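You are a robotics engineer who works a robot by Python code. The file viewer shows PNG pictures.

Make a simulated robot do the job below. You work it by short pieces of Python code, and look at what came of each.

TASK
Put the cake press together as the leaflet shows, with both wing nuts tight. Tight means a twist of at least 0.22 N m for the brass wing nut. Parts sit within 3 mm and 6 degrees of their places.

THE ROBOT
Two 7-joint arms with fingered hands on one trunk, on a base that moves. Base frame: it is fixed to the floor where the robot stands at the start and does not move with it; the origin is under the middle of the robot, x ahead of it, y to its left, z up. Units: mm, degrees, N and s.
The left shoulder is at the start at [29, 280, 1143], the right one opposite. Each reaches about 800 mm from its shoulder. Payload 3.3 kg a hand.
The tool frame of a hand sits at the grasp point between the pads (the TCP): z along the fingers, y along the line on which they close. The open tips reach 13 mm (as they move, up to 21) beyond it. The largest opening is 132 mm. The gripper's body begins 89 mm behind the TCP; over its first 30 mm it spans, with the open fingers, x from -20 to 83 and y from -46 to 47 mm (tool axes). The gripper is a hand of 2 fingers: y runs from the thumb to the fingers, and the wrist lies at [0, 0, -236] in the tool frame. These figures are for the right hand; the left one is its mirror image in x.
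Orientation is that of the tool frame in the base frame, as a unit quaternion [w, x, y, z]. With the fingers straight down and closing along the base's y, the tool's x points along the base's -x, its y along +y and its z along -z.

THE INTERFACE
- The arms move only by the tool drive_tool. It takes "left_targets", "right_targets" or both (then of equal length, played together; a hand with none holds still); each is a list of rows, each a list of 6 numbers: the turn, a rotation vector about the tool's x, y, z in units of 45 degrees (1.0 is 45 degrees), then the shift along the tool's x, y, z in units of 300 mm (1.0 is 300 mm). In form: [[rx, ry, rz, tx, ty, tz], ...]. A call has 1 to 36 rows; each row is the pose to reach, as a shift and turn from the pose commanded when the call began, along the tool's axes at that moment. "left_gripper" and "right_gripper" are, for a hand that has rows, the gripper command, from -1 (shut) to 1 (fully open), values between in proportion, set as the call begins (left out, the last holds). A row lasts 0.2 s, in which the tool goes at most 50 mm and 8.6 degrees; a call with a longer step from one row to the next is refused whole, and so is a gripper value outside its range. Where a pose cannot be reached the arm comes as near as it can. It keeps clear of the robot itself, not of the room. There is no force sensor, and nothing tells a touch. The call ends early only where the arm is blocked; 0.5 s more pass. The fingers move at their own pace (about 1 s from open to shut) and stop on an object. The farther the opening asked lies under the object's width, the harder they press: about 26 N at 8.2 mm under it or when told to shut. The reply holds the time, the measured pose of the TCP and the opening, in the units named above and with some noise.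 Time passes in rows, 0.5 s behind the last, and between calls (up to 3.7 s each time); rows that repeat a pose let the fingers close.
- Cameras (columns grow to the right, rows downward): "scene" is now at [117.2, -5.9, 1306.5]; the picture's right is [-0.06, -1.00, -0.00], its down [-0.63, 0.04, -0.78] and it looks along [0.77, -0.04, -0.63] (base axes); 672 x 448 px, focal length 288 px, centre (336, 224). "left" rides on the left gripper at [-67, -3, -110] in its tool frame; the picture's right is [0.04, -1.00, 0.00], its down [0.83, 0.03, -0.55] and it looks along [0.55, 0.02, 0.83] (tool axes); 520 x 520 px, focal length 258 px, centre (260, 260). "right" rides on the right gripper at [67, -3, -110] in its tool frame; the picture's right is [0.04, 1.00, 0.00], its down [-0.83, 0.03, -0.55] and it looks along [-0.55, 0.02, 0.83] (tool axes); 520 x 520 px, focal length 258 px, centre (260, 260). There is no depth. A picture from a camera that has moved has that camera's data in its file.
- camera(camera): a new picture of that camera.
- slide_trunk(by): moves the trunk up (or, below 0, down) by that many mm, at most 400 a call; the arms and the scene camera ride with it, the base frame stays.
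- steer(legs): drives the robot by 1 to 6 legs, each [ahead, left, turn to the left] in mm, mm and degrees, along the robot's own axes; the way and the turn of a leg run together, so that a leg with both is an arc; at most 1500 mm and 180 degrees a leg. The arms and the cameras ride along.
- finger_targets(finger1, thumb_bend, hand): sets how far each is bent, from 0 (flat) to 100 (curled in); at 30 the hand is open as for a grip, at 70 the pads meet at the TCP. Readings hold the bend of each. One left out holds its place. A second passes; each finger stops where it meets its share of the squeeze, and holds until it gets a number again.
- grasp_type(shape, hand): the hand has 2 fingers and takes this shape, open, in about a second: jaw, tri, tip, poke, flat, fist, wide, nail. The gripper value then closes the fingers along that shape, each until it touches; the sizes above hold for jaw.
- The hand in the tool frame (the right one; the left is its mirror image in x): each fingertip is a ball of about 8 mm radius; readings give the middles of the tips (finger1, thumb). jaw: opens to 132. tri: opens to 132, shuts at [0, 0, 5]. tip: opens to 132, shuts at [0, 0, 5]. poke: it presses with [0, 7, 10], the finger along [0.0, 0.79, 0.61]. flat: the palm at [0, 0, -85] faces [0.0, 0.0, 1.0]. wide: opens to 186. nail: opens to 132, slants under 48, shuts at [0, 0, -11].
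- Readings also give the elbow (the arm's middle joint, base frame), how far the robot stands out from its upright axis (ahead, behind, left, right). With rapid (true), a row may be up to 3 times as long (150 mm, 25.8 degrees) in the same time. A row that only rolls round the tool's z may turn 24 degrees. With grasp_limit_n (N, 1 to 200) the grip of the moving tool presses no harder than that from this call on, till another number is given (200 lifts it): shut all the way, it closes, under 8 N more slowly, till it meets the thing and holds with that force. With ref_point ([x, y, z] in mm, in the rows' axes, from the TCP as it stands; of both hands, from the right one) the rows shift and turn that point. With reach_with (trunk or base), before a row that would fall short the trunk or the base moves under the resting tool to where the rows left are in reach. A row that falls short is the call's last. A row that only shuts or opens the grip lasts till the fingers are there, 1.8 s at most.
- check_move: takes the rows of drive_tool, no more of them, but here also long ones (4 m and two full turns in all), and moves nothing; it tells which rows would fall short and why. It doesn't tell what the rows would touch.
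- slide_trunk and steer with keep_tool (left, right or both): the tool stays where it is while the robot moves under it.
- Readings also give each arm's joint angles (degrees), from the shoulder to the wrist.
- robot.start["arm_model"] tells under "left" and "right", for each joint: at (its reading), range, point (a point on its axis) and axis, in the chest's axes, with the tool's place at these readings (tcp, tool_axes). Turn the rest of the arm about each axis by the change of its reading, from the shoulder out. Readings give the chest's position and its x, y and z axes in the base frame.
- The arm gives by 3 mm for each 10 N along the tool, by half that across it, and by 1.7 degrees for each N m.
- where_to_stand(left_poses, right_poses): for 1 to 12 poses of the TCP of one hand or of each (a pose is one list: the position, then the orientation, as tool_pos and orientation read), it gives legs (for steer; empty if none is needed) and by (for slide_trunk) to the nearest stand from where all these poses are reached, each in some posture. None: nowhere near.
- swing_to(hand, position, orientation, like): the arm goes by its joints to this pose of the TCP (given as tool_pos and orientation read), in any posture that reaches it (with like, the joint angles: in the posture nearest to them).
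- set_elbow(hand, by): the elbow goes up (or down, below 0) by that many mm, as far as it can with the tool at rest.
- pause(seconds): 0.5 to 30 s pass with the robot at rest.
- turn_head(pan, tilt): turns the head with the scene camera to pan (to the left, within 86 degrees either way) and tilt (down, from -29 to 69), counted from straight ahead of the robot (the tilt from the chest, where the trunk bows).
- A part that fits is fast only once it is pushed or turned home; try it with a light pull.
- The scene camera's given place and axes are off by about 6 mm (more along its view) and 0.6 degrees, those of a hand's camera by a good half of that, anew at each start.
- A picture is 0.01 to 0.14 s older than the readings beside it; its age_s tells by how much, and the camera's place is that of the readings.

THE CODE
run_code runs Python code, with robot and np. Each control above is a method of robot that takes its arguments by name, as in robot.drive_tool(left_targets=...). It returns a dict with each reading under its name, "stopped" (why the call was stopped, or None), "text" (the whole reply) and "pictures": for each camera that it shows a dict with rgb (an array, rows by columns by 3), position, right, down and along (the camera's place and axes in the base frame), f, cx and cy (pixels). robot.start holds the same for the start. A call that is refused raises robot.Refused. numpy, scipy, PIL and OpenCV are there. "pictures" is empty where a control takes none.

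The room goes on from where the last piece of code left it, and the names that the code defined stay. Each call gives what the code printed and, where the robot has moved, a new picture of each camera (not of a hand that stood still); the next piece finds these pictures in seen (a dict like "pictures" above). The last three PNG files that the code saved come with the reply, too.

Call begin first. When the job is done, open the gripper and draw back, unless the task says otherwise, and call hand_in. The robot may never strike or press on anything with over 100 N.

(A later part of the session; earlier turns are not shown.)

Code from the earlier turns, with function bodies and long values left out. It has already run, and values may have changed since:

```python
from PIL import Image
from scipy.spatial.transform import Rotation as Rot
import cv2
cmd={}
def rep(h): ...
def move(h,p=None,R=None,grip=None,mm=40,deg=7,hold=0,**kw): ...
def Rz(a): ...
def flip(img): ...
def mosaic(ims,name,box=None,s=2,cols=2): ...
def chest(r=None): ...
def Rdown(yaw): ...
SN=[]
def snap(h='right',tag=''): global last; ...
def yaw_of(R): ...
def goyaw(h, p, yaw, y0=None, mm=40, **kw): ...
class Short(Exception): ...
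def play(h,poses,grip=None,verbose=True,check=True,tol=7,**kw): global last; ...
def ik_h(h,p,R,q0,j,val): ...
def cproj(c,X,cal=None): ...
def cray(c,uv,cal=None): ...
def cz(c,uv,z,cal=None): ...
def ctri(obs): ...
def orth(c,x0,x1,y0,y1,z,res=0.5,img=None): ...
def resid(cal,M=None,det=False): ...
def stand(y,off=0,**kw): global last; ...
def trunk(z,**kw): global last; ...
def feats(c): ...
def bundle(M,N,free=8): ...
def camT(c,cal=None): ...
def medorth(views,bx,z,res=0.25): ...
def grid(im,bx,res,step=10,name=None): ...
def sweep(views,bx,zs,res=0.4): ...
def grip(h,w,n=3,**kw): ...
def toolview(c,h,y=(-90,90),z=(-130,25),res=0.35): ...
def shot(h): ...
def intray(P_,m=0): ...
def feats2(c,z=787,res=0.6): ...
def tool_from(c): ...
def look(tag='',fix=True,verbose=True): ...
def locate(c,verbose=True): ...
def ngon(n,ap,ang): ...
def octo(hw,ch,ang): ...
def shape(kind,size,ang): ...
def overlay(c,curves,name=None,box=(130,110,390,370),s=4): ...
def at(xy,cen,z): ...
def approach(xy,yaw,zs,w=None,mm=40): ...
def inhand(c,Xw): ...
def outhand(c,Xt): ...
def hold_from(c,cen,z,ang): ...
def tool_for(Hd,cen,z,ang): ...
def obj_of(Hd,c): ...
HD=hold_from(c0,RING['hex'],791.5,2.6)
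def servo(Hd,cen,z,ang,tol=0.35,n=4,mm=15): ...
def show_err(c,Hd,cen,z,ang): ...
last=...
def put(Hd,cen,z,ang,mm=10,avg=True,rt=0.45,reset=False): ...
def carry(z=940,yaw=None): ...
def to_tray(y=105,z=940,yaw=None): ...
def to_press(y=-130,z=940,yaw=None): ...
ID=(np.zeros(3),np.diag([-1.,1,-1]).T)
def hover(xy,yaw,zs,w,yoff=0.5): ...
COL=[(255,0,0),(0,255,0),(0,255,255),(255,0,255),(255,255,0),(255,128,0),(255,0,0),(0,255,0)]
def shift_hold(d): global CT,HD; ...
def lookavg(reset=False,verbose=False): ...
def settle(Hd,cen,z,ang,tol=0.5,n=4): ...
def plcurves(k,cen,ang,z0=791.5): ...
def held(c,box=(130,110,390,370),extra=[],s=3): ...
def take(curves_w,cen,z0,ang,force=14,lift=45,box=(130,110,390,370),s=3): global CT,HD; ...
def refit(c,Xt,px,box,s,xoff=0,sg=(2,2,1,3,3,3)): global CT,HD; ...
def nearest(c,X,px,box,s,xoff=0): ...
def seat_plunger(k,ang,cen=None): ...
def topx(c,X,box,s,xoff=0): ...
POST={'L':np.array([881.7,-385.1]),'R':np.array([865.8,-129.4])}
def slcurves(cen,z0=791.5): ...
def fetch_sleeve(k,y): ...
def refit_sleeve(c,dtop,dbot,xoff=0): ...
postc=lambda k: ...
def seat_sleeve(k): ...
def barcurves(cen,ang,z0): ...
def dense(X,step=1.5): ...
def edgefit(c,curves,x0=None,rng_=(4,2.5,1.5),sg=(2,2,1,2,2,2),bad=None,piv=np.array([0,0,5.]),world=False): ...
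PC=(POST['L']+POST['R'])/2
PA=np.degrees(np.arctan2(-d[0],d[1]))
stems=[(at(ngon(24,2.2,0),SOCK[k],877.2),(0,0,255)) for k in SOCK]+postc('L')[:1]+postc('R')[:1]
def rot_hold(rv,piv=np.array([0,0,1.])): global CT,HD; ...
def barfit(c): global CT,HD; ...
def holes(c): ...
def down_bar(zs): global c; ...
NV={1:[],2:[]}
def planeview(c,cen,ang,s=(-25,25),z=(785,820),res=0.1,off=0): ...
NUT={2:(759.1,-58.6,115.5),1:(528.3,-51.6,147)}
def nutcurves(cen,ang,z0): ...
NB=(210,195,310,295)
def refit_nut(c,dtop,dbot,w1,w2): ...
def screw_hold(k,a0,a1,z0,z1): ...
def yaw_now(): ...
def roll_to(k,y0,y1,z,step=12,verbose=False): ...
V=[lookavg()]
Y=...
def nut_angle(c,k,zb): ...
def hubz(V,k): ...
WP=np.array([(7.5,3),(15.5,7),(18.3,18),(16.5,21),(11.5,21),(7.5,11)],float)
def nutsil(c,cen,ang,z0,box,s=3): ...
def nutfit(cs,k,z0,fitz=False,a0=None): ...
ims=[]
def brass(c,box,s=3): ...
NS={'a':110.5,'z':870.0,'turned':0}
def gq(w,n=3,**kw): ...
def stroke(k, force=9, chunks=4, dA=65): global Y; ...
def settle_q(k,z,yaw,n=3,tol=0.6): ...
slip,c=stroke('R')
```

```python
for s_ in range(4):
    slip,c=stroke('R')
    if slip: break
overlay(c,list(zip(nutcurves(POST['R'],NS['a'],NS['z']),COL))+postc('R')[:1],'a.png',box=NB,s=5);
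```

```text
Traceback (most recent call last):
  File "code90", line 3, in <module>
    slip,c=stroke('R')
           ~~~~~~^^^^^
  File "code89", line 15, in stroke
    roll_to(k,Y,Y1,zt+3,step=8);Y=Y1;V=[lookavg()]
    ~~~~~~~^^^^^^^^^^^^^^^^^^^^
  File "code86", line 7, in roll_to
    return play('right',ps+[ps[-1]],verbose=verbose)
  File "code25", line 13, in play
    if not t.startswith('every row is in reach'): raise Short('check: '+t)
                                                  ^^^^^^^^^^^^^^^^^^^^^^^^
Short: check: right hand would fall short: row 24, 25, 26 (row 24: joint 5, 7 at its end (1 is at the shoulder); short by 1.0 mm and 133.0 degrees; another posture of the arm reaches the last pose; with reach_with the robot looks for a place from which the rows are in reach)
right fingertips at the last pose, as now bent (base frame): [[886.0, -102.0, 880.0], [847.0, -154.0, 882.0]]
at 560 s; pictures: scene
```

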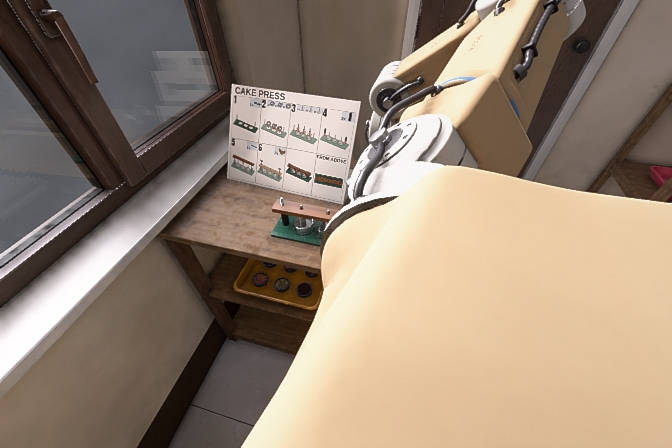

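```python
def roll_to(k,y0,y1,z,step=8,verbose=False):
    m=max(1,int(np.ceil(abs(y1-y0)/140)))
    for j in range(m):
        a_,b_=y0+(y1-y0)*j/m,y0+(y1-y0)*(j+1)/m;n=max(1,int(np.ceil(abs(b_-a_)/step)))
        ps=[(np.r_[POST[k],z],Rdown(a_+(b_-a_)*i/n)) for i in range(1,n+1)]
        play('right',ps+[ps[-1]],verbose=verbose)
for s_ in range(4):
    slip,c=stroke('R')
    if slip: break
overlay(c,list(zip(nutcurves(POST['R'],NS['a'],NS['z']),COL))+postc('R')[:1],'a.png',box=NB,s=5);
```

```text
start yaw 323 nut -73.5 870.2
  yaw 258 nut turned 53.5 tool err [ 0.5 -0.3 -0.7] w 11.3
  yaw 193 nut turned 63.5 tool err [ 0.3 -0.5 -0.7] w 11.4
  yaw 128 nut turned 62.5 tool err [-0.5 -0.5 -0.6] w 11.5
end nut -254.0 868.3 {'a': -253.0, 'z': 868.7482638888889, 'turned': 360.5}
start yaw 321 nut -255.0 869.5
  yaw 256 nut turned 54.5 tool err [ 0.7  0.3 -0.4] w 12.2
  yaw 191 nut turned 64.0 tool err [ 0.4 -0.  -0.3] w 11.9
  yaw 126 nut turned 61.5 tool err [ 0.  -0.2 -0.1] w 11.8
end nut -436.0 867.7 {'a': -435.0, 'z': 868.123263888889, 'turned': 540.5}
start yaw 319 nut -437.5 868.9
  yaw 254 nut turned 54.0 tool err [ 0.3 -0.1 -0.2] w 12.7
  yaw 189 nut turned 63.0 tool err [ 0.1 -0.6 -0.3] w 12.7
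  yaw 124 nut turned 63.0 tool err [ 0.  -0.6 -0.3] w 13.0
end nut -618.0 867.5 {'a': -617.5, 'z': 867.498263888889, 'turned': 720.5}
start yaw 317 nut -619.5 868.1
  yaw 252 nut turned 54.5 tool err [0.1 0.  0. ] w 13.4
  yaw 187 nut turned 62.5 tool err [ 0.1 -0.3  0.2] w 13.4
  yaw 122 nut turned 62.5 tool err [ 0.1 -0.1  0.2] w 12.2
end nut -800.0 866.1 {'a': -799.0, 'z': 866.8750000000001, 'turned': 900.0}
at 640 s; pictures: scene, right, a.png
```

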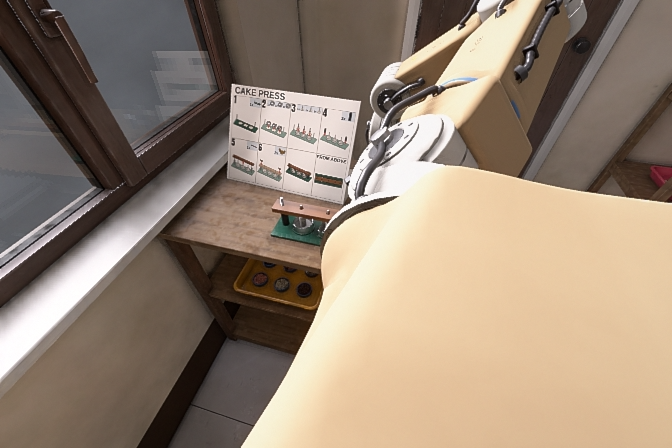

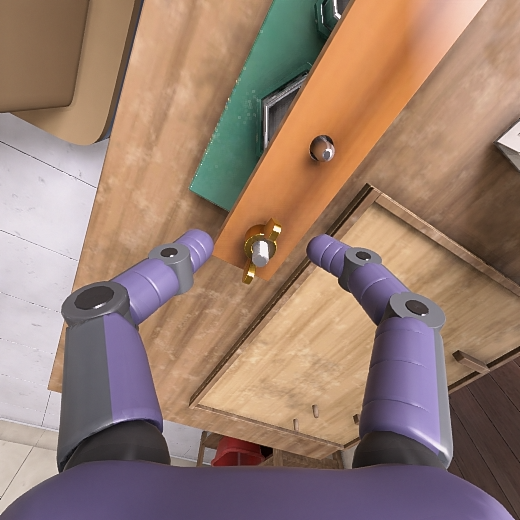

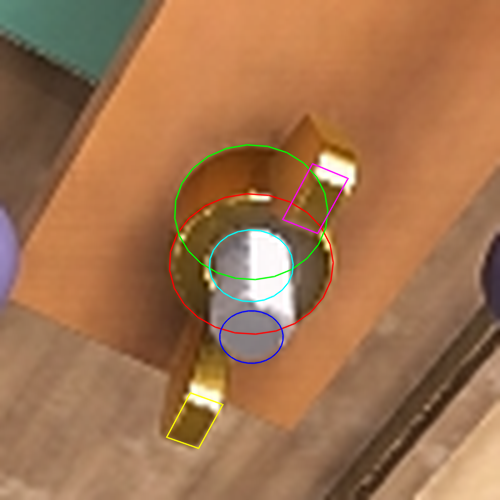

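```python
for s_ in range(3):
    NS['z']=max(NS['z'],866.5)
    slip,c=stroke('R')
    if slip: break
overlay(c,list(zip(nutcurves(POST['R'],NS['a'],NS['z']),COL))+postc('R')[:1],'a.png',box=NB,s=5);
```

```text
start yaw 315 nut -801.5 867.7
  yaw 250 nut turned 54.0 tool err [ 0.2 -0.  -0.1] w 13.7
  yaw 185 nut turned 62.5 tool err [ 0.3 -0.4  0.2] w 13.1
  yaw 120 nut turned 62.5 tool err [ 0.2 -0.6 -0.3] w 13.3
end nut -981.0 865.9 {'a': -980.5, 'z': 866.2534722222223, 'turned': 1079.0}
start yaw 314 nut -982.5 866.5
  yaw 249 nut turned 53.5 tool err [ 0.4  0.  -0.1] w 13.9
  yaw 184 nut turned 51.0 tool err [ 0.  -0.2  0.2] w 13.9
  yaw 119 nut turned 10.5 tool err [ 0.2 -1.3  0.2] w 12.8
end nut -1095.5 866.1 {'a': -1097.5, 'z': 866.1006944444443, 'turned': 1194.0}
at 679 s; pictures: scene, right, a.png
```

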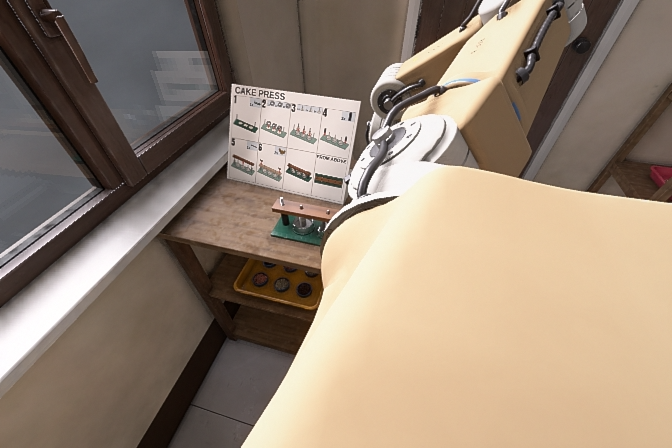

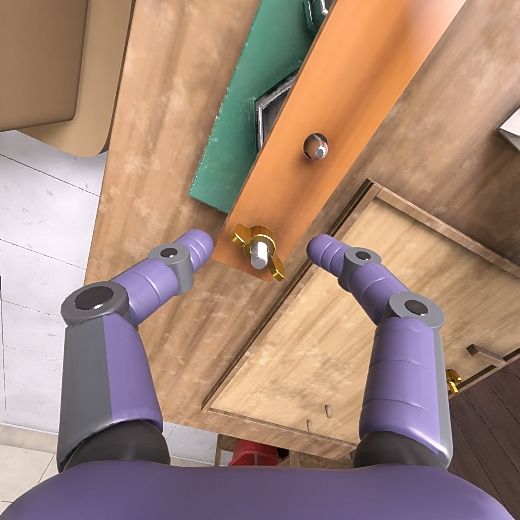

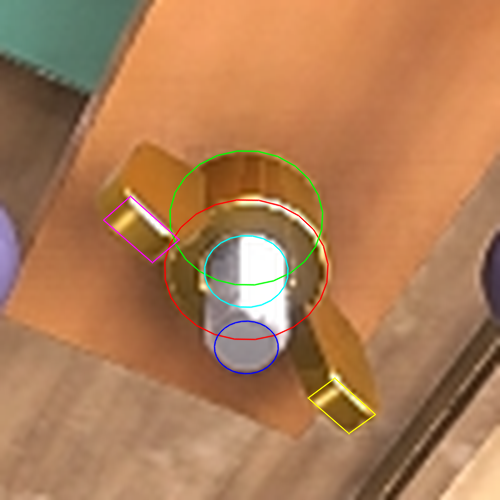

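```python
NSR=dict(NS)
move('right',np.r_[POST['R'],935],verbose=False,mm=15)
roll_to('R',Y,240,935)
to_tray(60,yaw=240)
POST['T']=np.array(NUT[1][:2]);NV[1]=[]
for y in (240,300,360):
    goyaw('right',[NUT[1][0],NUT[1][1],900 if y==240 else 845],y,verbose=False)
    if y==240: move('right',[NUT[1][0],NUT[1][1],845],verbose=False)
    NV[1].append(look(verbose=False))
n=NUT[1];bx=(n[0]-20,n[0]+20,n[1]-20,n[1]+20)
print(nutfit(NV[1],'T',791.5,True))
Image.fromarray(np.hstack([grid(medorth(NV[1],bx,z,0.08)[:500,:500],bx,0.08,5) for z in (802.6,812.3)])).save('a.png')
```

```text
stopped: None | t 687.5 | base [1270.7, 62.2, -86.2] | chest [1270.7, 54.4, 1230.4] | out [325.0, 311.0, 372.0, 659.0]
(139.0, 792.7)
at 694 s; pictures: scene, right, left, a.png
```

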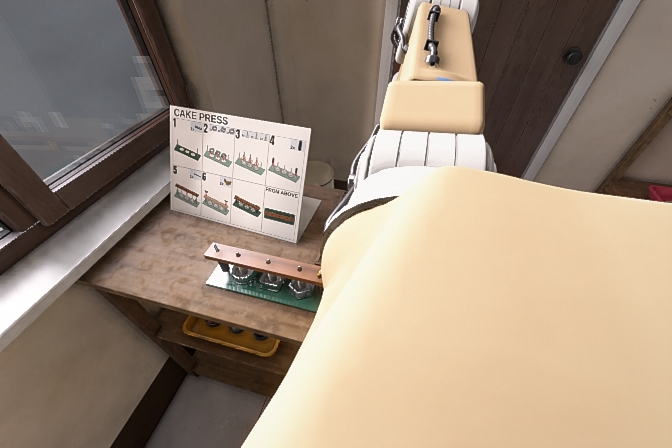

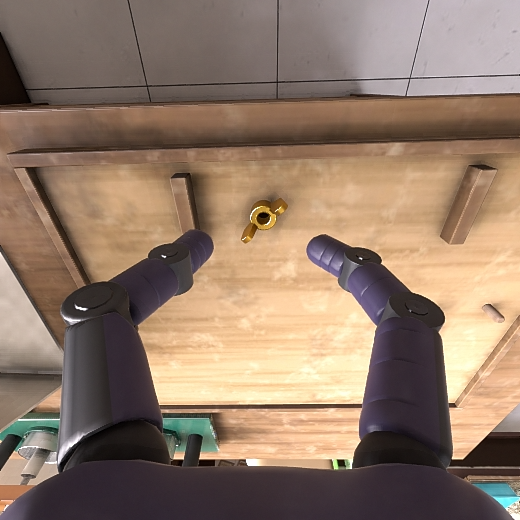

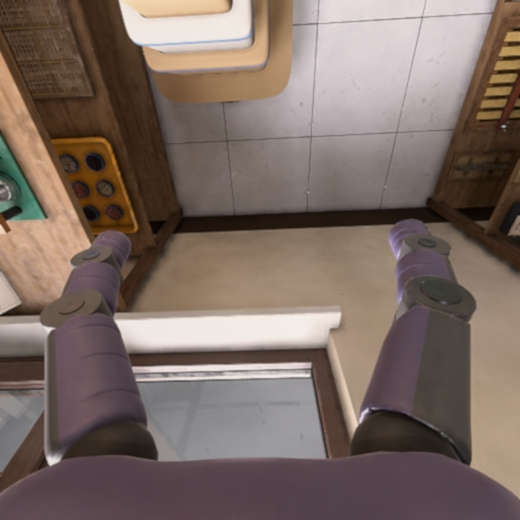

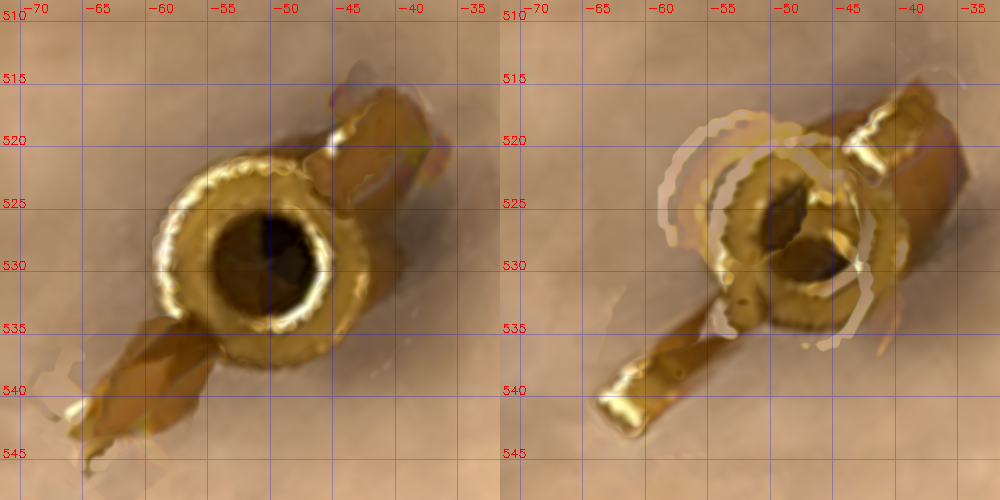

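```python
NUT[1]=(529.3,-50.6,136.5);yaw=316.5
c=hover(NUT[1],yaw,[845,828],27,yoff=0.6);xy=np.array(NUT[1][:2])+Rdown(yaw)[:2,1]*0.6
c=settle(ID,xy,820,yaw,tol=0.6)
c=put(ID,xy,811,yaw);c=settle(ID,xy,804.8,yaw,tol=0.6,n=3)
c=take(nutcurves(NUT[1],NUT[1][2],791.5),NUT[1],791.5,NUT[1][2],force=14,lift=25,box=NB,s=4)
print('width',last['right_width'])
if 9<last['right_width']<17:
    carry(935);stand(-20,186);stand(-200,186)
    goyaw('right',[POST['L'][0],POST['L'][1],930],395,verbose=False);lookavg(True)
    c=put(ID,POST['L'],915,395);rep('right')
    Image.fromarray(held(c,NB,s=8,extra=postc('L')[:1])).save('b.png')
```

```text
z 828 err [ 0.41  0.6  -0.37] [ 0.14 -0.22 -0.04] w 27.4
z 820 err [ 0.01 -0.17 -0.67] [ 0.16 -0.25 -0.05] w 27.4
z 811 err [-0.02  0.38 -0.28] [ 0.14 -0.28 -0.03] w 27.4
z 804.8 err [-0.13 -0.56  0.18] [ 0.2  -0.23 -0.02] w 27.4
right width 13.9 [[0.2, 14.2, 5.4], [0.1, -14.1, 3.6]] [66.0, 66.0]
in hand [ 0.237 -0.154 13.65 ]
width 13.9
stopped: None | t 706.3 | base [1467.5, -20.4, -86.3] | chest [1463.3, -28.8, 1232.3] | out [325.0, 293.0, 371.0, 672.0]
stopped: None | t 708.2 | base [1469.8, -203.0, -86.4] | chest [1471.9, -205.3, 1232.1] | out [321.0, 305.0, 372.0, 672.0]
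z 915 err [ 0.74 -0.18 -0.35] [-0.12  0.1   0.08] w 13.6
right pos [ 883.2 -384.5  914.6] err [ 1.1  0.7 -0.2] rot [ 0.1 -0.1 -0.1] w 13.6 J [-0.2, 126.8, -58.1, 114.4, -24.7, 14.9, -108.1]
at 711 s; pictures: scene, right, left, a.png, b.png
```

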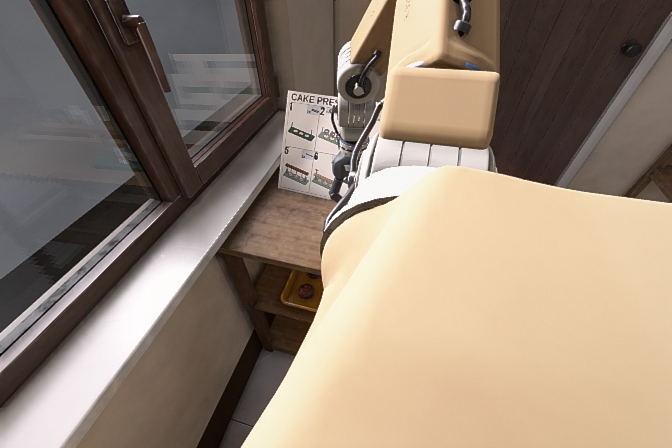

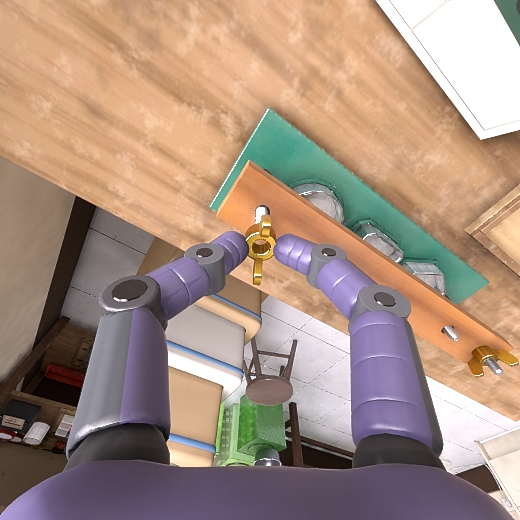

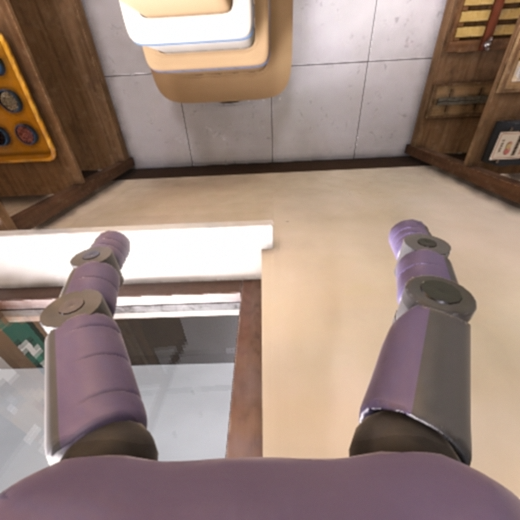

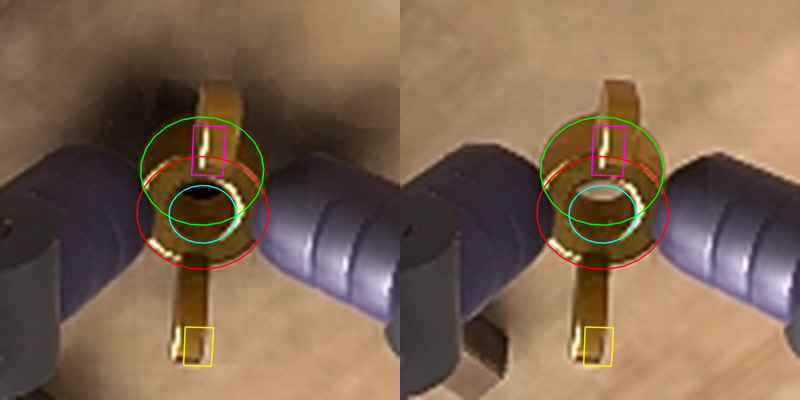

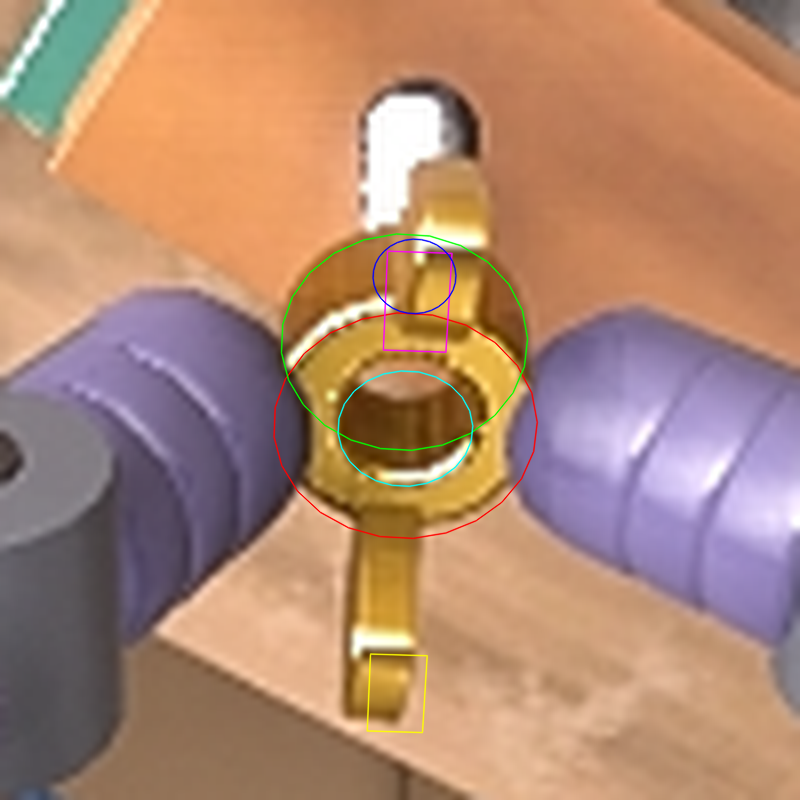

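```python
refit_nut(c,[3,-14],[2,-5],(447,272),(383,676))
po,Ro=obj_of(HD,c);NA=np.degrees(np.arctan2(Ro[1,0],Ro[0,0]));print(NA,Rot.from_matrix(Ro@Rz(NA).T).as_rotvec(degrees=True),HD[0])
c=put(HD,POST['L'],898,NA);c=settle(HD,POST['L'],893.5,NA,tol=0.55)
a_=held(c,NB,s=6,extra=postc('L')[:1])
for z in (891.5,890,888.5,887,885):
    c=put(HD,POST['L'],z,NA,avg=False,rt=9)
    if c['e'][2]>1.3: break
Image.fromarray(np.hstack([a_,held(c,NB,s=6,extra=postc('L')[:1])])).save('a.png')
```

```text
refit [ 0.82  0.18  0.26  0.56 -3.29  5.29] res px [ 0.2 -0.1 -0.1 -0.1 -0.  -0.  -0.1  0.3]
-150.1863536334467 [ 0.941 -3.122 -0.02 ] [ 0.577 -0.059 13.904]
z 898 err [-0.28 -0.42  0.44] [ 0.01 -0.26 -0.02] w 13.6
z 893.5 err [-0.23 -0.07  0.07] [ 0.02 -0.24 -0.03] w 13.6
z 891.5 err [-0.21  0.4   0.35] [ 0.03 -0.28 -0.04] w 13.6
z 890 err [-0.2  -0.06  0.77] [ 0.04 -0.26 -0.03] w 13.6
z 888.5 err [0.53 0.68 0.18] [ 0.04 -0.32 -0.04] w 13.6
z 887 err [0.29 0.35 0.33] [ 0.07 -0.29 -0.03] w 13.6
z 885 err [0.03 0.65 0.55] [ 0.02 -0.31 -0.03] w 13.6
at 715 s; pictures: scene, right, a.png
```

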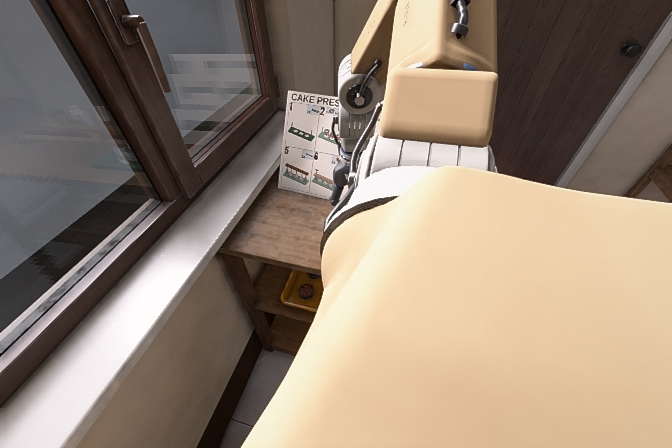

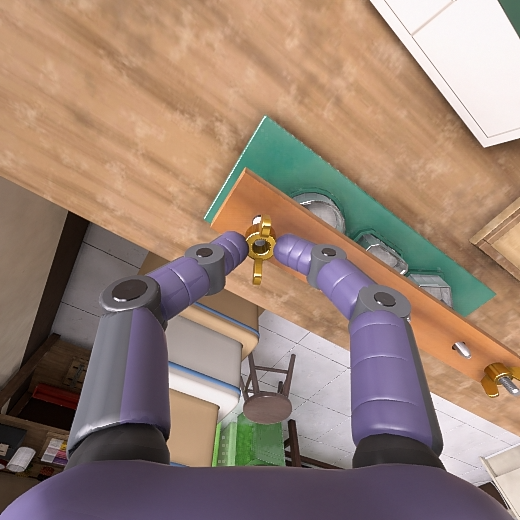

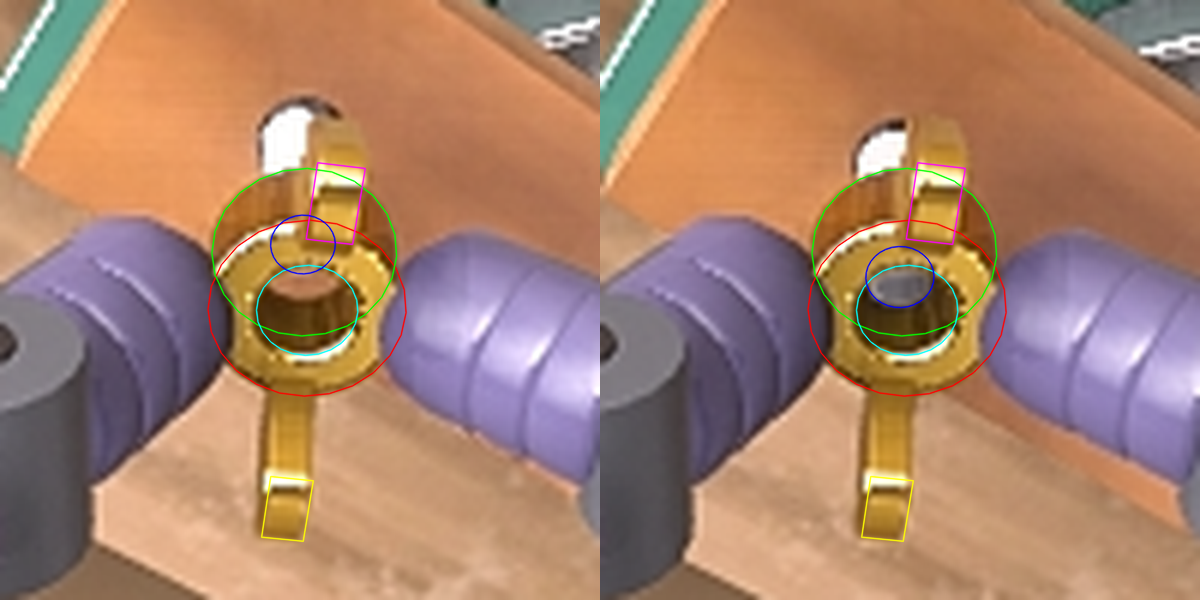

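```python
for z in (882,879,876,873.5,872,870.5,869.2):
    c=put(HD,POST['L'],z,NA,avg=(z>873),rt=9,mm=3)
    if c['e'][2]>1.6: break
print('at',z)
ims=[held(c,NB,s=4,extra=postc('L')[:1])]
if z<871:
    a=NA;z=869.0
    for i in range(3):
        c=screw_hold('L',a,a-88,z,z-0.3);a-=88;z-=0.3;ims.append(held(c,NB,s=4,extra=postc('L')[:1]))
    gq(24);gq(50)
    move('right',cmd['right'][0]+[0,0,8],verbose=False);lookavg(True);Y=yaw_now()
    move('right',np.r_[POST['L'],890],Rdown(Y),verbose=False);c=lookavg()
    print(Y,a,nutfit(c,'L',870,True,a0=a-30))
mosaic(ims,'a.png',None,1,4)
```

```text
z 882 err [-0.4   0.69  0.63] [ 0.02 -0.26 -0.03] w 13.6
z 879 err [0.04 0.38 0.07] [ 0.02 -0.28 -0.04] w 13.6
z 876 err [-0.18 -0.29 -0.33] [ 0.   -0.3  -0.04] w 13.7
z 873.5 err [-0.43 -0.05  0.19] [ 0.   -0.27 -0.03] w 13.7
z 872 err [-0.28  0.39 -0.31] [ 0.04 -0.31 -0.03] w 13.7
z 870.5 err [-0.08  0.2   0.13] [ 0.05 -0.32 -0.04] w 14.0
z 869.2 err [0.05 0.45 0.66] [ 0.02 -0.28 -0.02] w 13.2
at 869.2
ang -238 err [ 0.99 -1.35  0.38] z 869.08 [-0.01  0.14  0.15] w 13.4 [5.8, 115.7, -53.2, 110.5, -41.2, 9.2, -22.7]
ang -326 err [-1.   -1.29  0.53] z 868.93 [-0.07  0.38  0.05] w 13.3 [19.9, 113.2, -62.1, 106.3, -45.7, 13.4, 58.7]
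ang -414 err [-1.35  1.66  0.18] z 868.28 [ 0.4   0.45 -0.1 ] w 13.0 [34.1, 114.5, -73.5, 110.2, -45.5, 7.9, 144.9]
131.10151599865264 -414.18635363344674 (-406.68635363344674, 869.6)
at 732 s; pictures: scene, right, a.png
```

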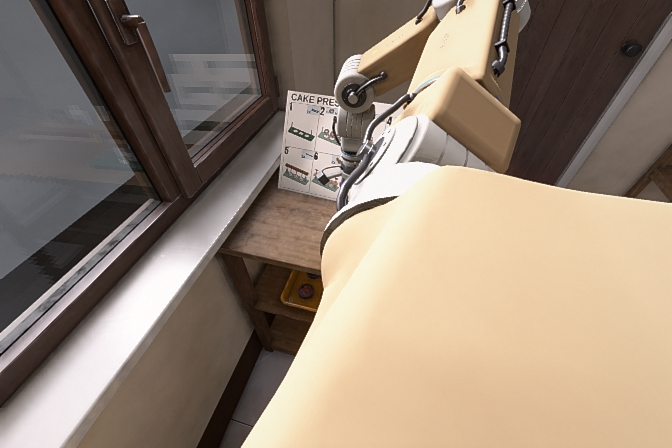

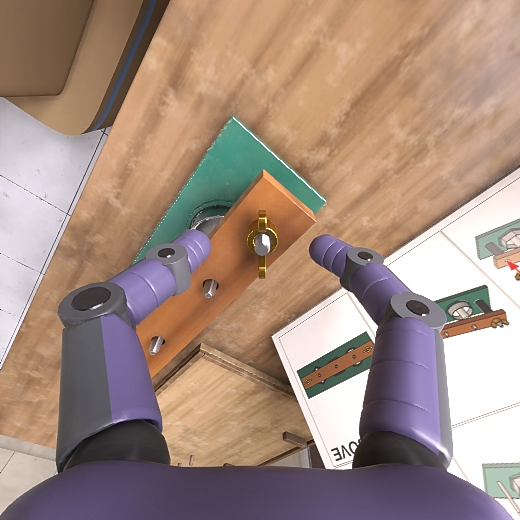

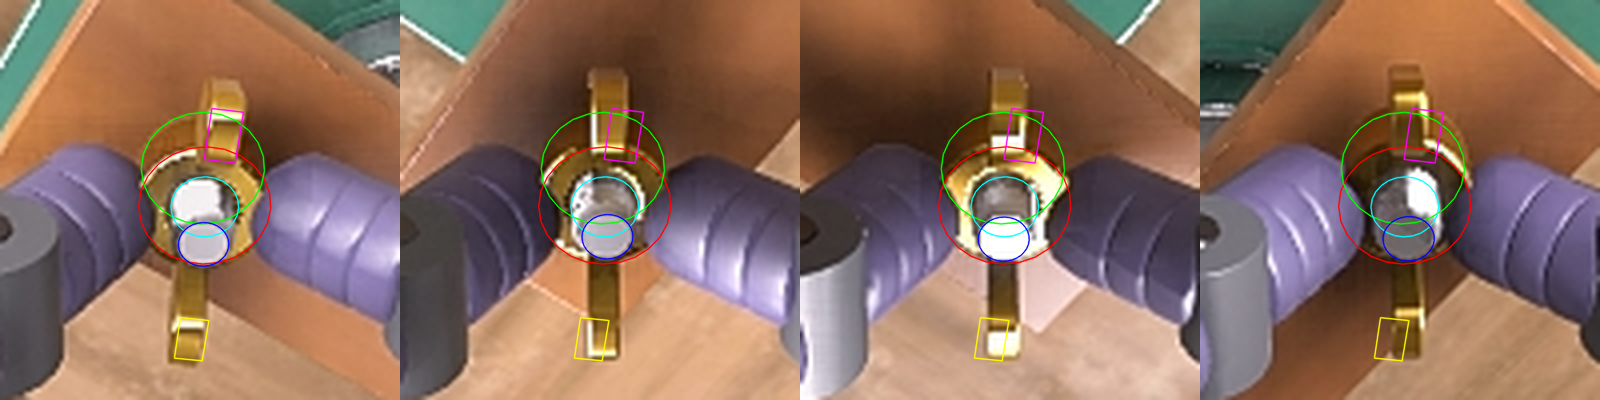

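```python
NS={'a':-406.7,'z':870.0,'turned':0}
def stroke(k,force=9,chunks=4,dA=65):
    global Y
    Y1=NS['a']-55-90;Y1+=180*np.floor((425-Y1)/180)
    zt=NS['z']+14.2
    roll_to(k,Y,Y1,zt+3,step=8);Y=Y1;V=[lookavg()]
    c=settle_q(k,zt,Y);V.append(c);a,z=nutfit(V,k,NS['z'],True,a0=NS['a']-30)
    s=f'yaw {round(Y)} nut z {z} turned:';NS['a']=a
    gq(28,n=3);gq(0,n=7,grasp_limit_n=force);slip=False
    for i in range(chunks):
        if Y-dA<112: break
        zt-=1.25*dA/360;roll_to(k,Y,Y-dA,zt,step=8);Y-=dA
        c=look(fix=False,verbose=False);a,_=nutfit(c,k,NS['z'],a0=NS['a']-dA-10)
        d=NS['a']-a;NS['a']=a;NS['turned']+=d;NS['z']-=1.25*d/360;s+=f' {d:.0f}'
        if d<dA-(18 if i==0 else 10): slip=True;break
    gq(26,n=3);gq(48,n=3);c=lookavg(True);a,z=nutfit(c,k,NS['z'],True,a0=NS['a']-30);print(s,'| end',a,z,'total',NS['turned']);NS['a']=a
    return slip,c
for s_ in range(8):
    NS['z']=max(NS['z'],866.5)
    slip,c=stroke('L')
    if slip: break
overlay(c,list(zip(nutcurves(POST['L'],NS['a'],NS['z']),COL))+postc('L')[:1],'a.png',box=NB,s=5);
```

```text
yaw 348 nut z 870.2 turned: 54 65 62 | end -587.2 869.4 total 180.50000000000006
yaw 348 nut z 869.4 turned: 53 64 62 | end -768.7 868.6 total 359.50000000000006
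yaw 346 nut z 868.8 turned: 54 64 64 | end -951.7 868.1 total 540.5
yaw 343 nut z 868.1 turned: 55 62 64 | end -1134.7 867.5 total 721.0
yaw 340 nut z 868.1 turned: 54 62 63 | end -1316.2 866.9 total 900.5
yaw 339 nut z 867.1 turned: 52 64 62 | end -1497.7 866.3 total 1079.5
yaw 337 nut z 866.7 turned: 53 53 | end -1604.7 865.3 total 1185.5
at 868 s; pictures: scene, right, a.png
```

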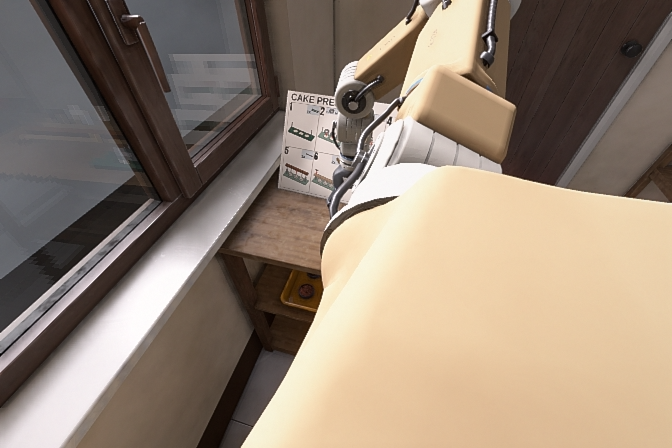

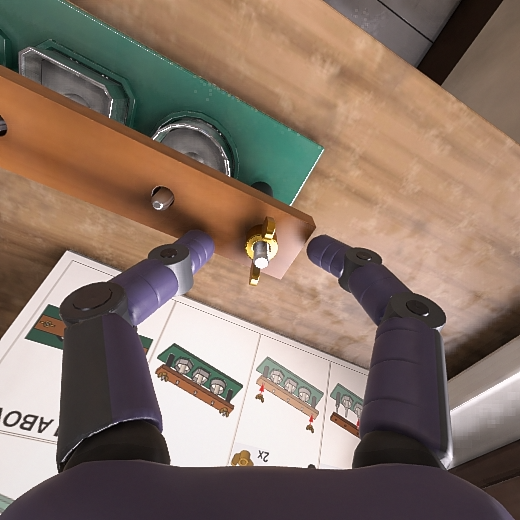

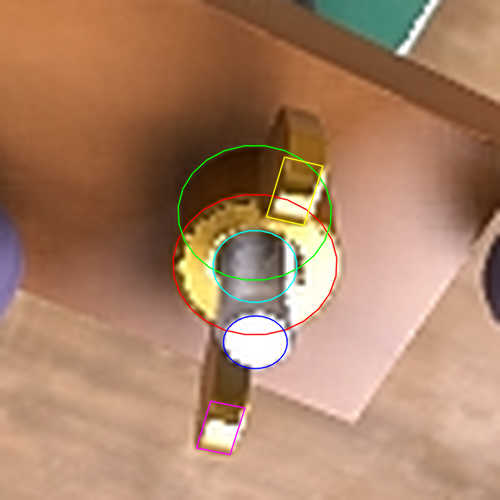

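```python
NSL=dict(NS)
def yawerr(c): return Rot.from_matrix(c['T'][1]@cmd['right'][1].T).as_rotvec(degrees=True)
def fork_set(k,a,lead=62):
    global Y
    Y1=a+lead-90;Y1+=180*np.floor((380-Y1)/180)
    roll_to(k,Y,Y1,886,step=8);Y=Y1;lookavg(True);settle_q(k,884.3,Y,n=5,tol=0.3)
    gq(28,n=3);gq(17,n=5,grasp_limit_n=40)
    c=look(fix=False,verbose=False);print('fork at',Y,(c['T'][0]-np.r_[POST[k],884.3]).round(2),yawerr(c).round(2),last['right_width'],nutfit(c,k,866,a0=a-30));return c
def fork_step(k,d):
    global Y
    p,R=cmd['right'];n=max(1,int(abs(d)/2));ps=[(p,Rz(-d*i/n)@R) for i in range(1,n+1)]
    play('right',ps+[ps[-1]],verbose=False,check=False);Y-=d
    c=look(fix=False,verbose=False);a,_=nutfit(c,k,866,a0=NS['a']-30);NS['a']=a
    print(f"yaw {Y:.1f} nut {a:.1f} lead {(Y+90-a)%180:.1f} twist",yawerr(c).round(2),'pos',(c['T'][0]-cmd['right'][0]).round(2),'w',last['right_width'],'J7',last['right_joint angles'][6],last['right_fingertips']);return c
c=fork_set('L',NS['a'])
ims=[]
for i in range(7):
    c=fork_step('L',4);ims.append(overlay(c,postc('L')[:1],box=NB,s=4))
mosaic(ims[-4:],'a.png',None,1,4)
```

```text
fork at 347.29999999999995 [ 0.2  -0.24 -0.07] [-0.03 -0.   -0.01] 17.9 (-1605.2, 866.0)
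yaw 343.3 nut -1605.7 lead 59.0 twist [ 0.09  0.3  -0.12] pos [-0.01 -0.21  0.35] w 17.3 J7 -59.0 [[-0.3, 15.7, 5.3], [0.3, -16.4, 5.0]]
yaw 339.3 nut -1605.7 lead 55.0 twist [0.15 0.08 0.17] pos [ 0.03  0.42 -0.05] w 17.3 J7 -55.4 [[-0.3, 15.7, 5.3], [0.3, -16.4, 5.0]]
yaw 335.3 nut -1605.7 lead 51.0 twist [-0.14  0.24  0.08] pos [0.01 0.02 0.65] w 17.3 J7 -51.6 [[-0.3, 15.7, 5.3], [0.3, -16.4, 5.0]]
yaw 331.3 nut -1606.2 lead 47.5 twist [0.16 0.05 0.01] pos [-0.13  0.51 -0.09] w 17.3 J7 -47.8 [[-0.3, 15.7, 5.3], [0.3, -16.4, 5.0]]
yaw 327.3 nut -1605.7 lead 43.0 twist [0.1  0.39 0.27] pos [-0.53  0.25 -0.25] w 17.3 J7 -44.0 [[-0.3, 15.7, 5.3], [0.3, -16.4, 5.0]]
yaw 323.3 nut -1606.2 lead 39.5 twist [0.13 0.27 0.02] pos [-0.29  0.48  0.59] w 17.3 J7 -39.9 [[-0.3, 15.7, 5.3], [0.3, -16.4, 5.0]]
yaw 319.3 nut -1606.2 lead 35.5 twist [-0.13 -0.02  0.34] pos [-0.25  0.24  0.11] w 17.3 J7 -36.6 [[-0.3, 15.7, 5.3], [0.3, -16.4, 5.0]]
at 882 s; pictures: scene, right, a.png
```

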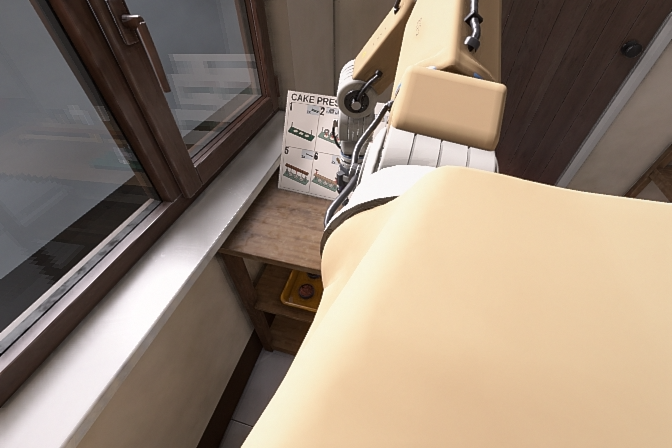

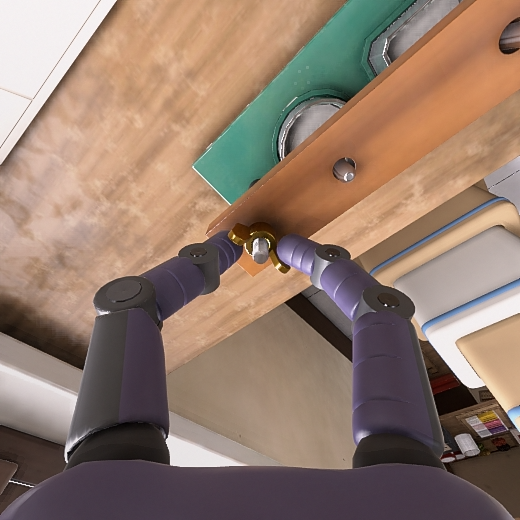

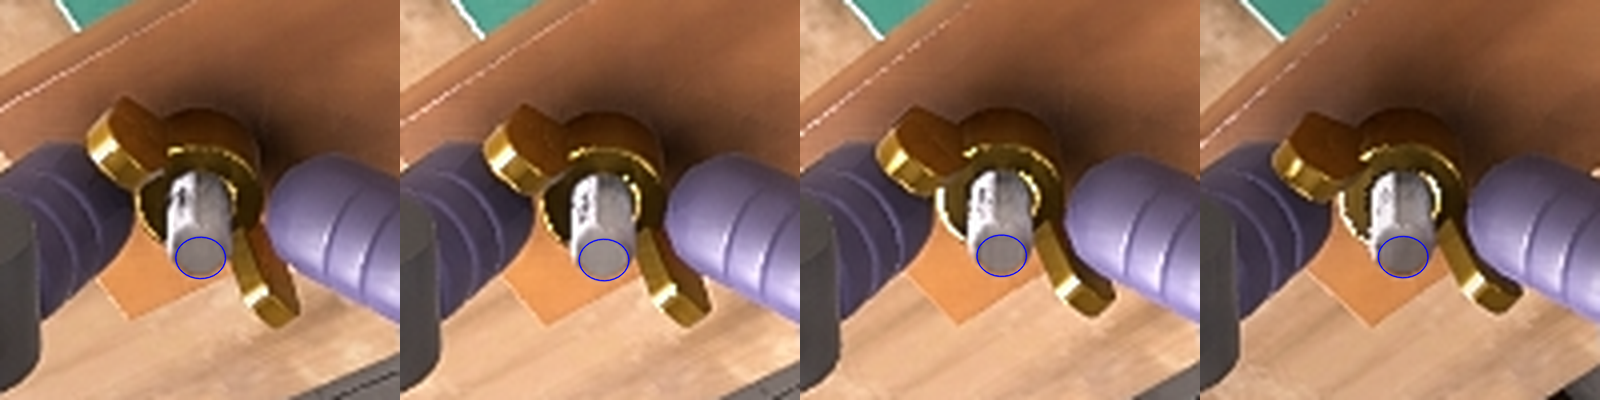

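```python
ims=[]
for i in range(6):
    c=fork_step('L',4);ims.append(overlay(c,postc('L')[:1],box=NB,s=4))
    if yawerr(c)[2]>0.6 or (Y+90-NS['a'])%180<24: break
mosaic(ims[-4:],'a.png',None,1,4)
```

```text
yaw 315.3 nut -1606.7 lead 32.0 twist [-0.05  0.04  0.03] pos [-0.32 -0.05  0.53] w 17.5 J7 -32.3 [[0.3, 17.6, 5.0], [0.3, -16.4, 5.0]]
yaw 311.3 nut -1608.7 lead 30.0 twist [0.13 0.09 0.11] pos [ 0.05 -0.17  0.32] w 15.4 J7 -28.5 [[0.1, 17.1, 6.4], [0.3, -16.4, 5.0]]
yaw 307.3 nut -1613.2 lead 30.5 twist [ 0.21 -0.03  0.36] pos [0.08 0.11 0.11] w 17.7 J7 -24.9 [[-0.5, 17.2, 5.4], [-0.3, -18.2, 5.6]]
yaw 303.3 nut -1617.2 lead 30.5 twist [0.1  0.07 0.07] pos [-0.29 -0.23  0.25] w 16.6 J7 -20.8 [[-0.5, 17.2, 5.4], [0.5, -17.3, 5.0]]
yaw 299.3 nut -1620.7 lead 30.0 twist [0.12 0.03 0.39] pos [-0.16  0.12  0.22] w 17.8 J7 -17.2 [[-0.5, 17.2, 5.4], [0.5, -17.3, 5.0]]
yaw 295.3 nut -1624.2 lead 29.5 twist [0.18 0.17 0.45] pos [0.08 0.2  0.22] w 18.3 J7 -13.2 [[-0.5, 17.2, 5.4], [-0.7, -18.1, 4.0]]
at 888 s; pictures: scene, right, a.png
```

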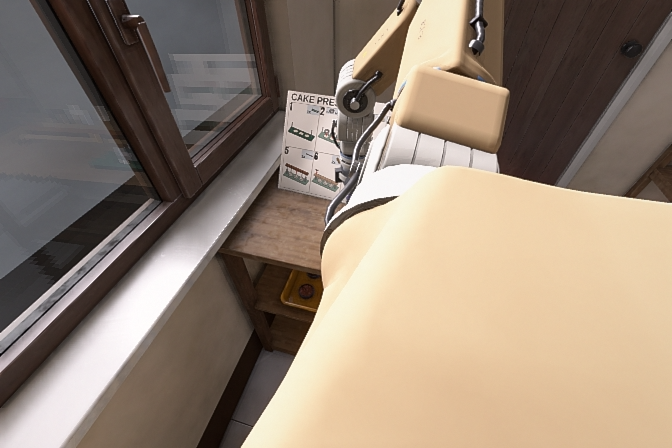

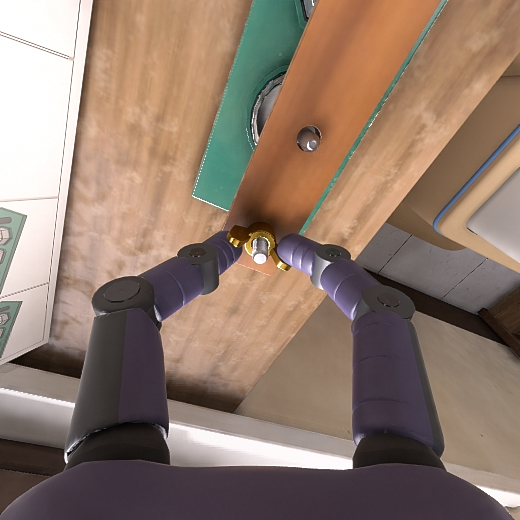

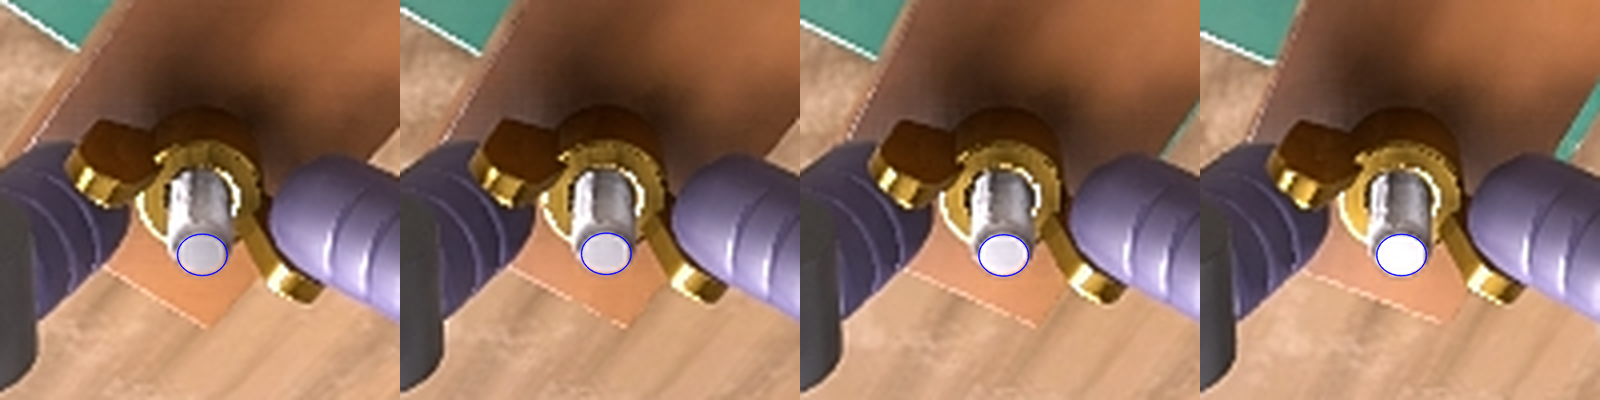

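```python
ims=[];tw=[]
for i in range(10):
    c=fork_step('L',4);ims.append(overlay(c,postc('L')[:1],box=NB,s=4));tw.append(yawerr(c)[2])
    if np.mean(tw[-2:])>0.7 or (Y+90-NS['a'])%180<22: break
mosaic(ims[-4:],'a.png',None,1,4)
```

```text
yaw 291.3 nut -1629.2 lead 30.5 twist [0.26 0.05 0.56] pos [0.14 0.24 0.32] w 17.0 J7 -9.5 [[0.6, 15.5, 4.6], [0.1, -17.9, 5.1]]
yaw 287.3 nut -1632.2 lead 29.5 twist [-0.11  0.29  0.47] pos [0.21 0.01 0.44] w 17.4 J7 -5.5 [[-0.4, 16.5, 5.1], [0.1, -17.9, 5.1]]
yaw 283.3 nut -1635.2 lead 28.5 twist [0.14 0.03 0.46] pos [-0.03  0.05  0.37] w 17.4 J7 -1.7 [[-0.4, 16.5, 5.1], [0.1, -17.9, 5.1]]
yaw 279.3 nut -1638.7 lead 28.0 twist [0.22 0.01 0.44] pos [0.37 0.11 0.4 ] w 16.9 J7 2.2 [[-0.5, 16.7, 5.8], [0.1, -17.9, 5.1]]
yaw 275.3 nut -1642.7 lead 28.0 twist [0.23 0.26 0.5 ] pos [-0.03  0.01  0.41] w 17.6 J7 6.1 [[-0.6, 17.1, 4.8], [0.1, -17.9, 5.1]]
yaw 271.3 nut -1650.7 lead 32.0 twist [-0.22  0.11  0.5 ] pos [0.07 0.08 0.28] w 16.7 J7 9.8 [[-0.6, 17.1, 4.8], [0.1, -17.9, 5.1]]
yaw 267.3 nut -1655.2 lead 32.5 twist [-0.    0.01  0.66] pos [0.02 0.1  0.39] w 17.2 J7 13.5 [[-0.6, 17.1, 4.8], [0.1, -17.9, 5.1]]
yaw 263.3 nut -1665.2 lead 38.5 twist [0.04 0.4  0.43] pos [0.11 0.06 0.48] w 17.3 J7 17.9 [[-0.6, 17.1, 4.8], [0.1, -17.9, 5.1]]
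yaw 259.3 nut -1662.7 lead 32.0 twist [0.18 0.21 0.76] pos [-0.13  0.03  0.32] w 16.6 J7 21.3 [[-0.6, 17.1, 4.8], [0.1, -17.9, 5.1]]
yaw 255.3 nut -1667.7 lead 33.0 twist [0.24 0.06 0.58] pos [ 0.12 -0.03 -0.06] w 18.4 J7 25.3 [[-0.6, 17.1, 4.8], [0.4, -17.3, 4.5]]
at 896 s; pictures: scene, right, a.png
```

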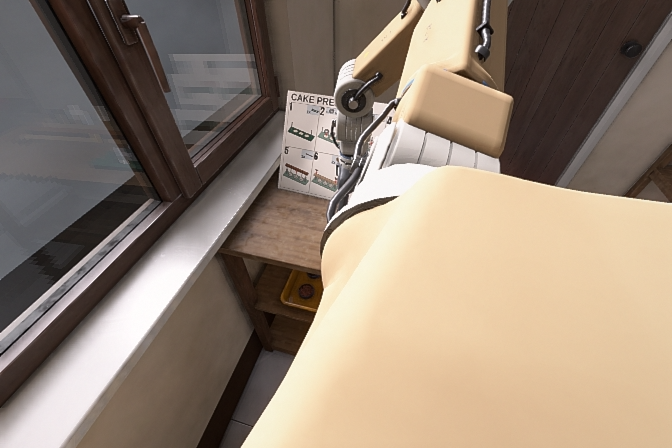

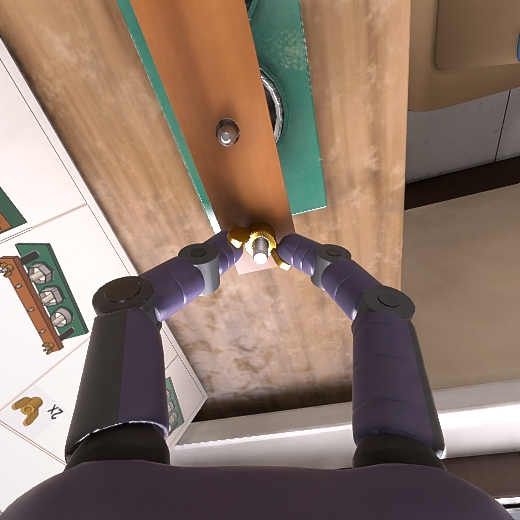

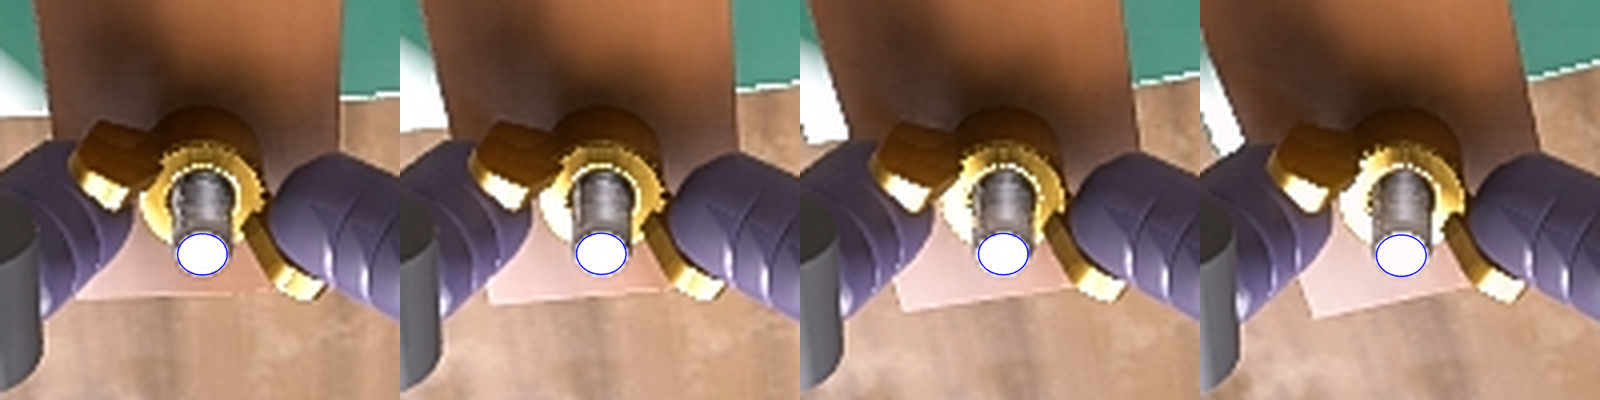

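```python
def release_test():
    A=[yawerr(look(fix=False,verbose=False)) for i in range(3)];j0=last['right_joint angles']
    gq(30,n=3);gq(46,n=4)
    B=[yawerr(look(fix=False,verbose=False)) for i in range(3)]
    d=np.mean(A,0)-np.mean(B,0);print('loaded',np.array(A)[:,2].round(2),'free',np.array(B)[:,2].round(2),'give',d.round(2),'-> N m',round(d[2]/1.7,3),j0,last['right_joint angles'])
    return SN[-1]
c=release_test()
print(nutfit(c,'L',866,True,a0=NS['a']-30))
bar_now=barcurves(PC,PA,852.1)
overlay(c,list(zip(bar_now,COL))+stems,'a.png',box=(130,0,390,300),s=3);
```

```text
loaded [0.57 0.56 0.56] free [0.09 0.09 0.09] give [ 0.03 -0.06  0.47] -> N m 0.279 [16.3, 115.6, -61.8, 110.9, -40.9, 9.0, 25.3] [16.4, 115.7, -61.9, 111.0, -40.8, 8.9, 25.8]
(-1661.2, 865.0)
at 899 s; pictures: scene, right, a.png
```

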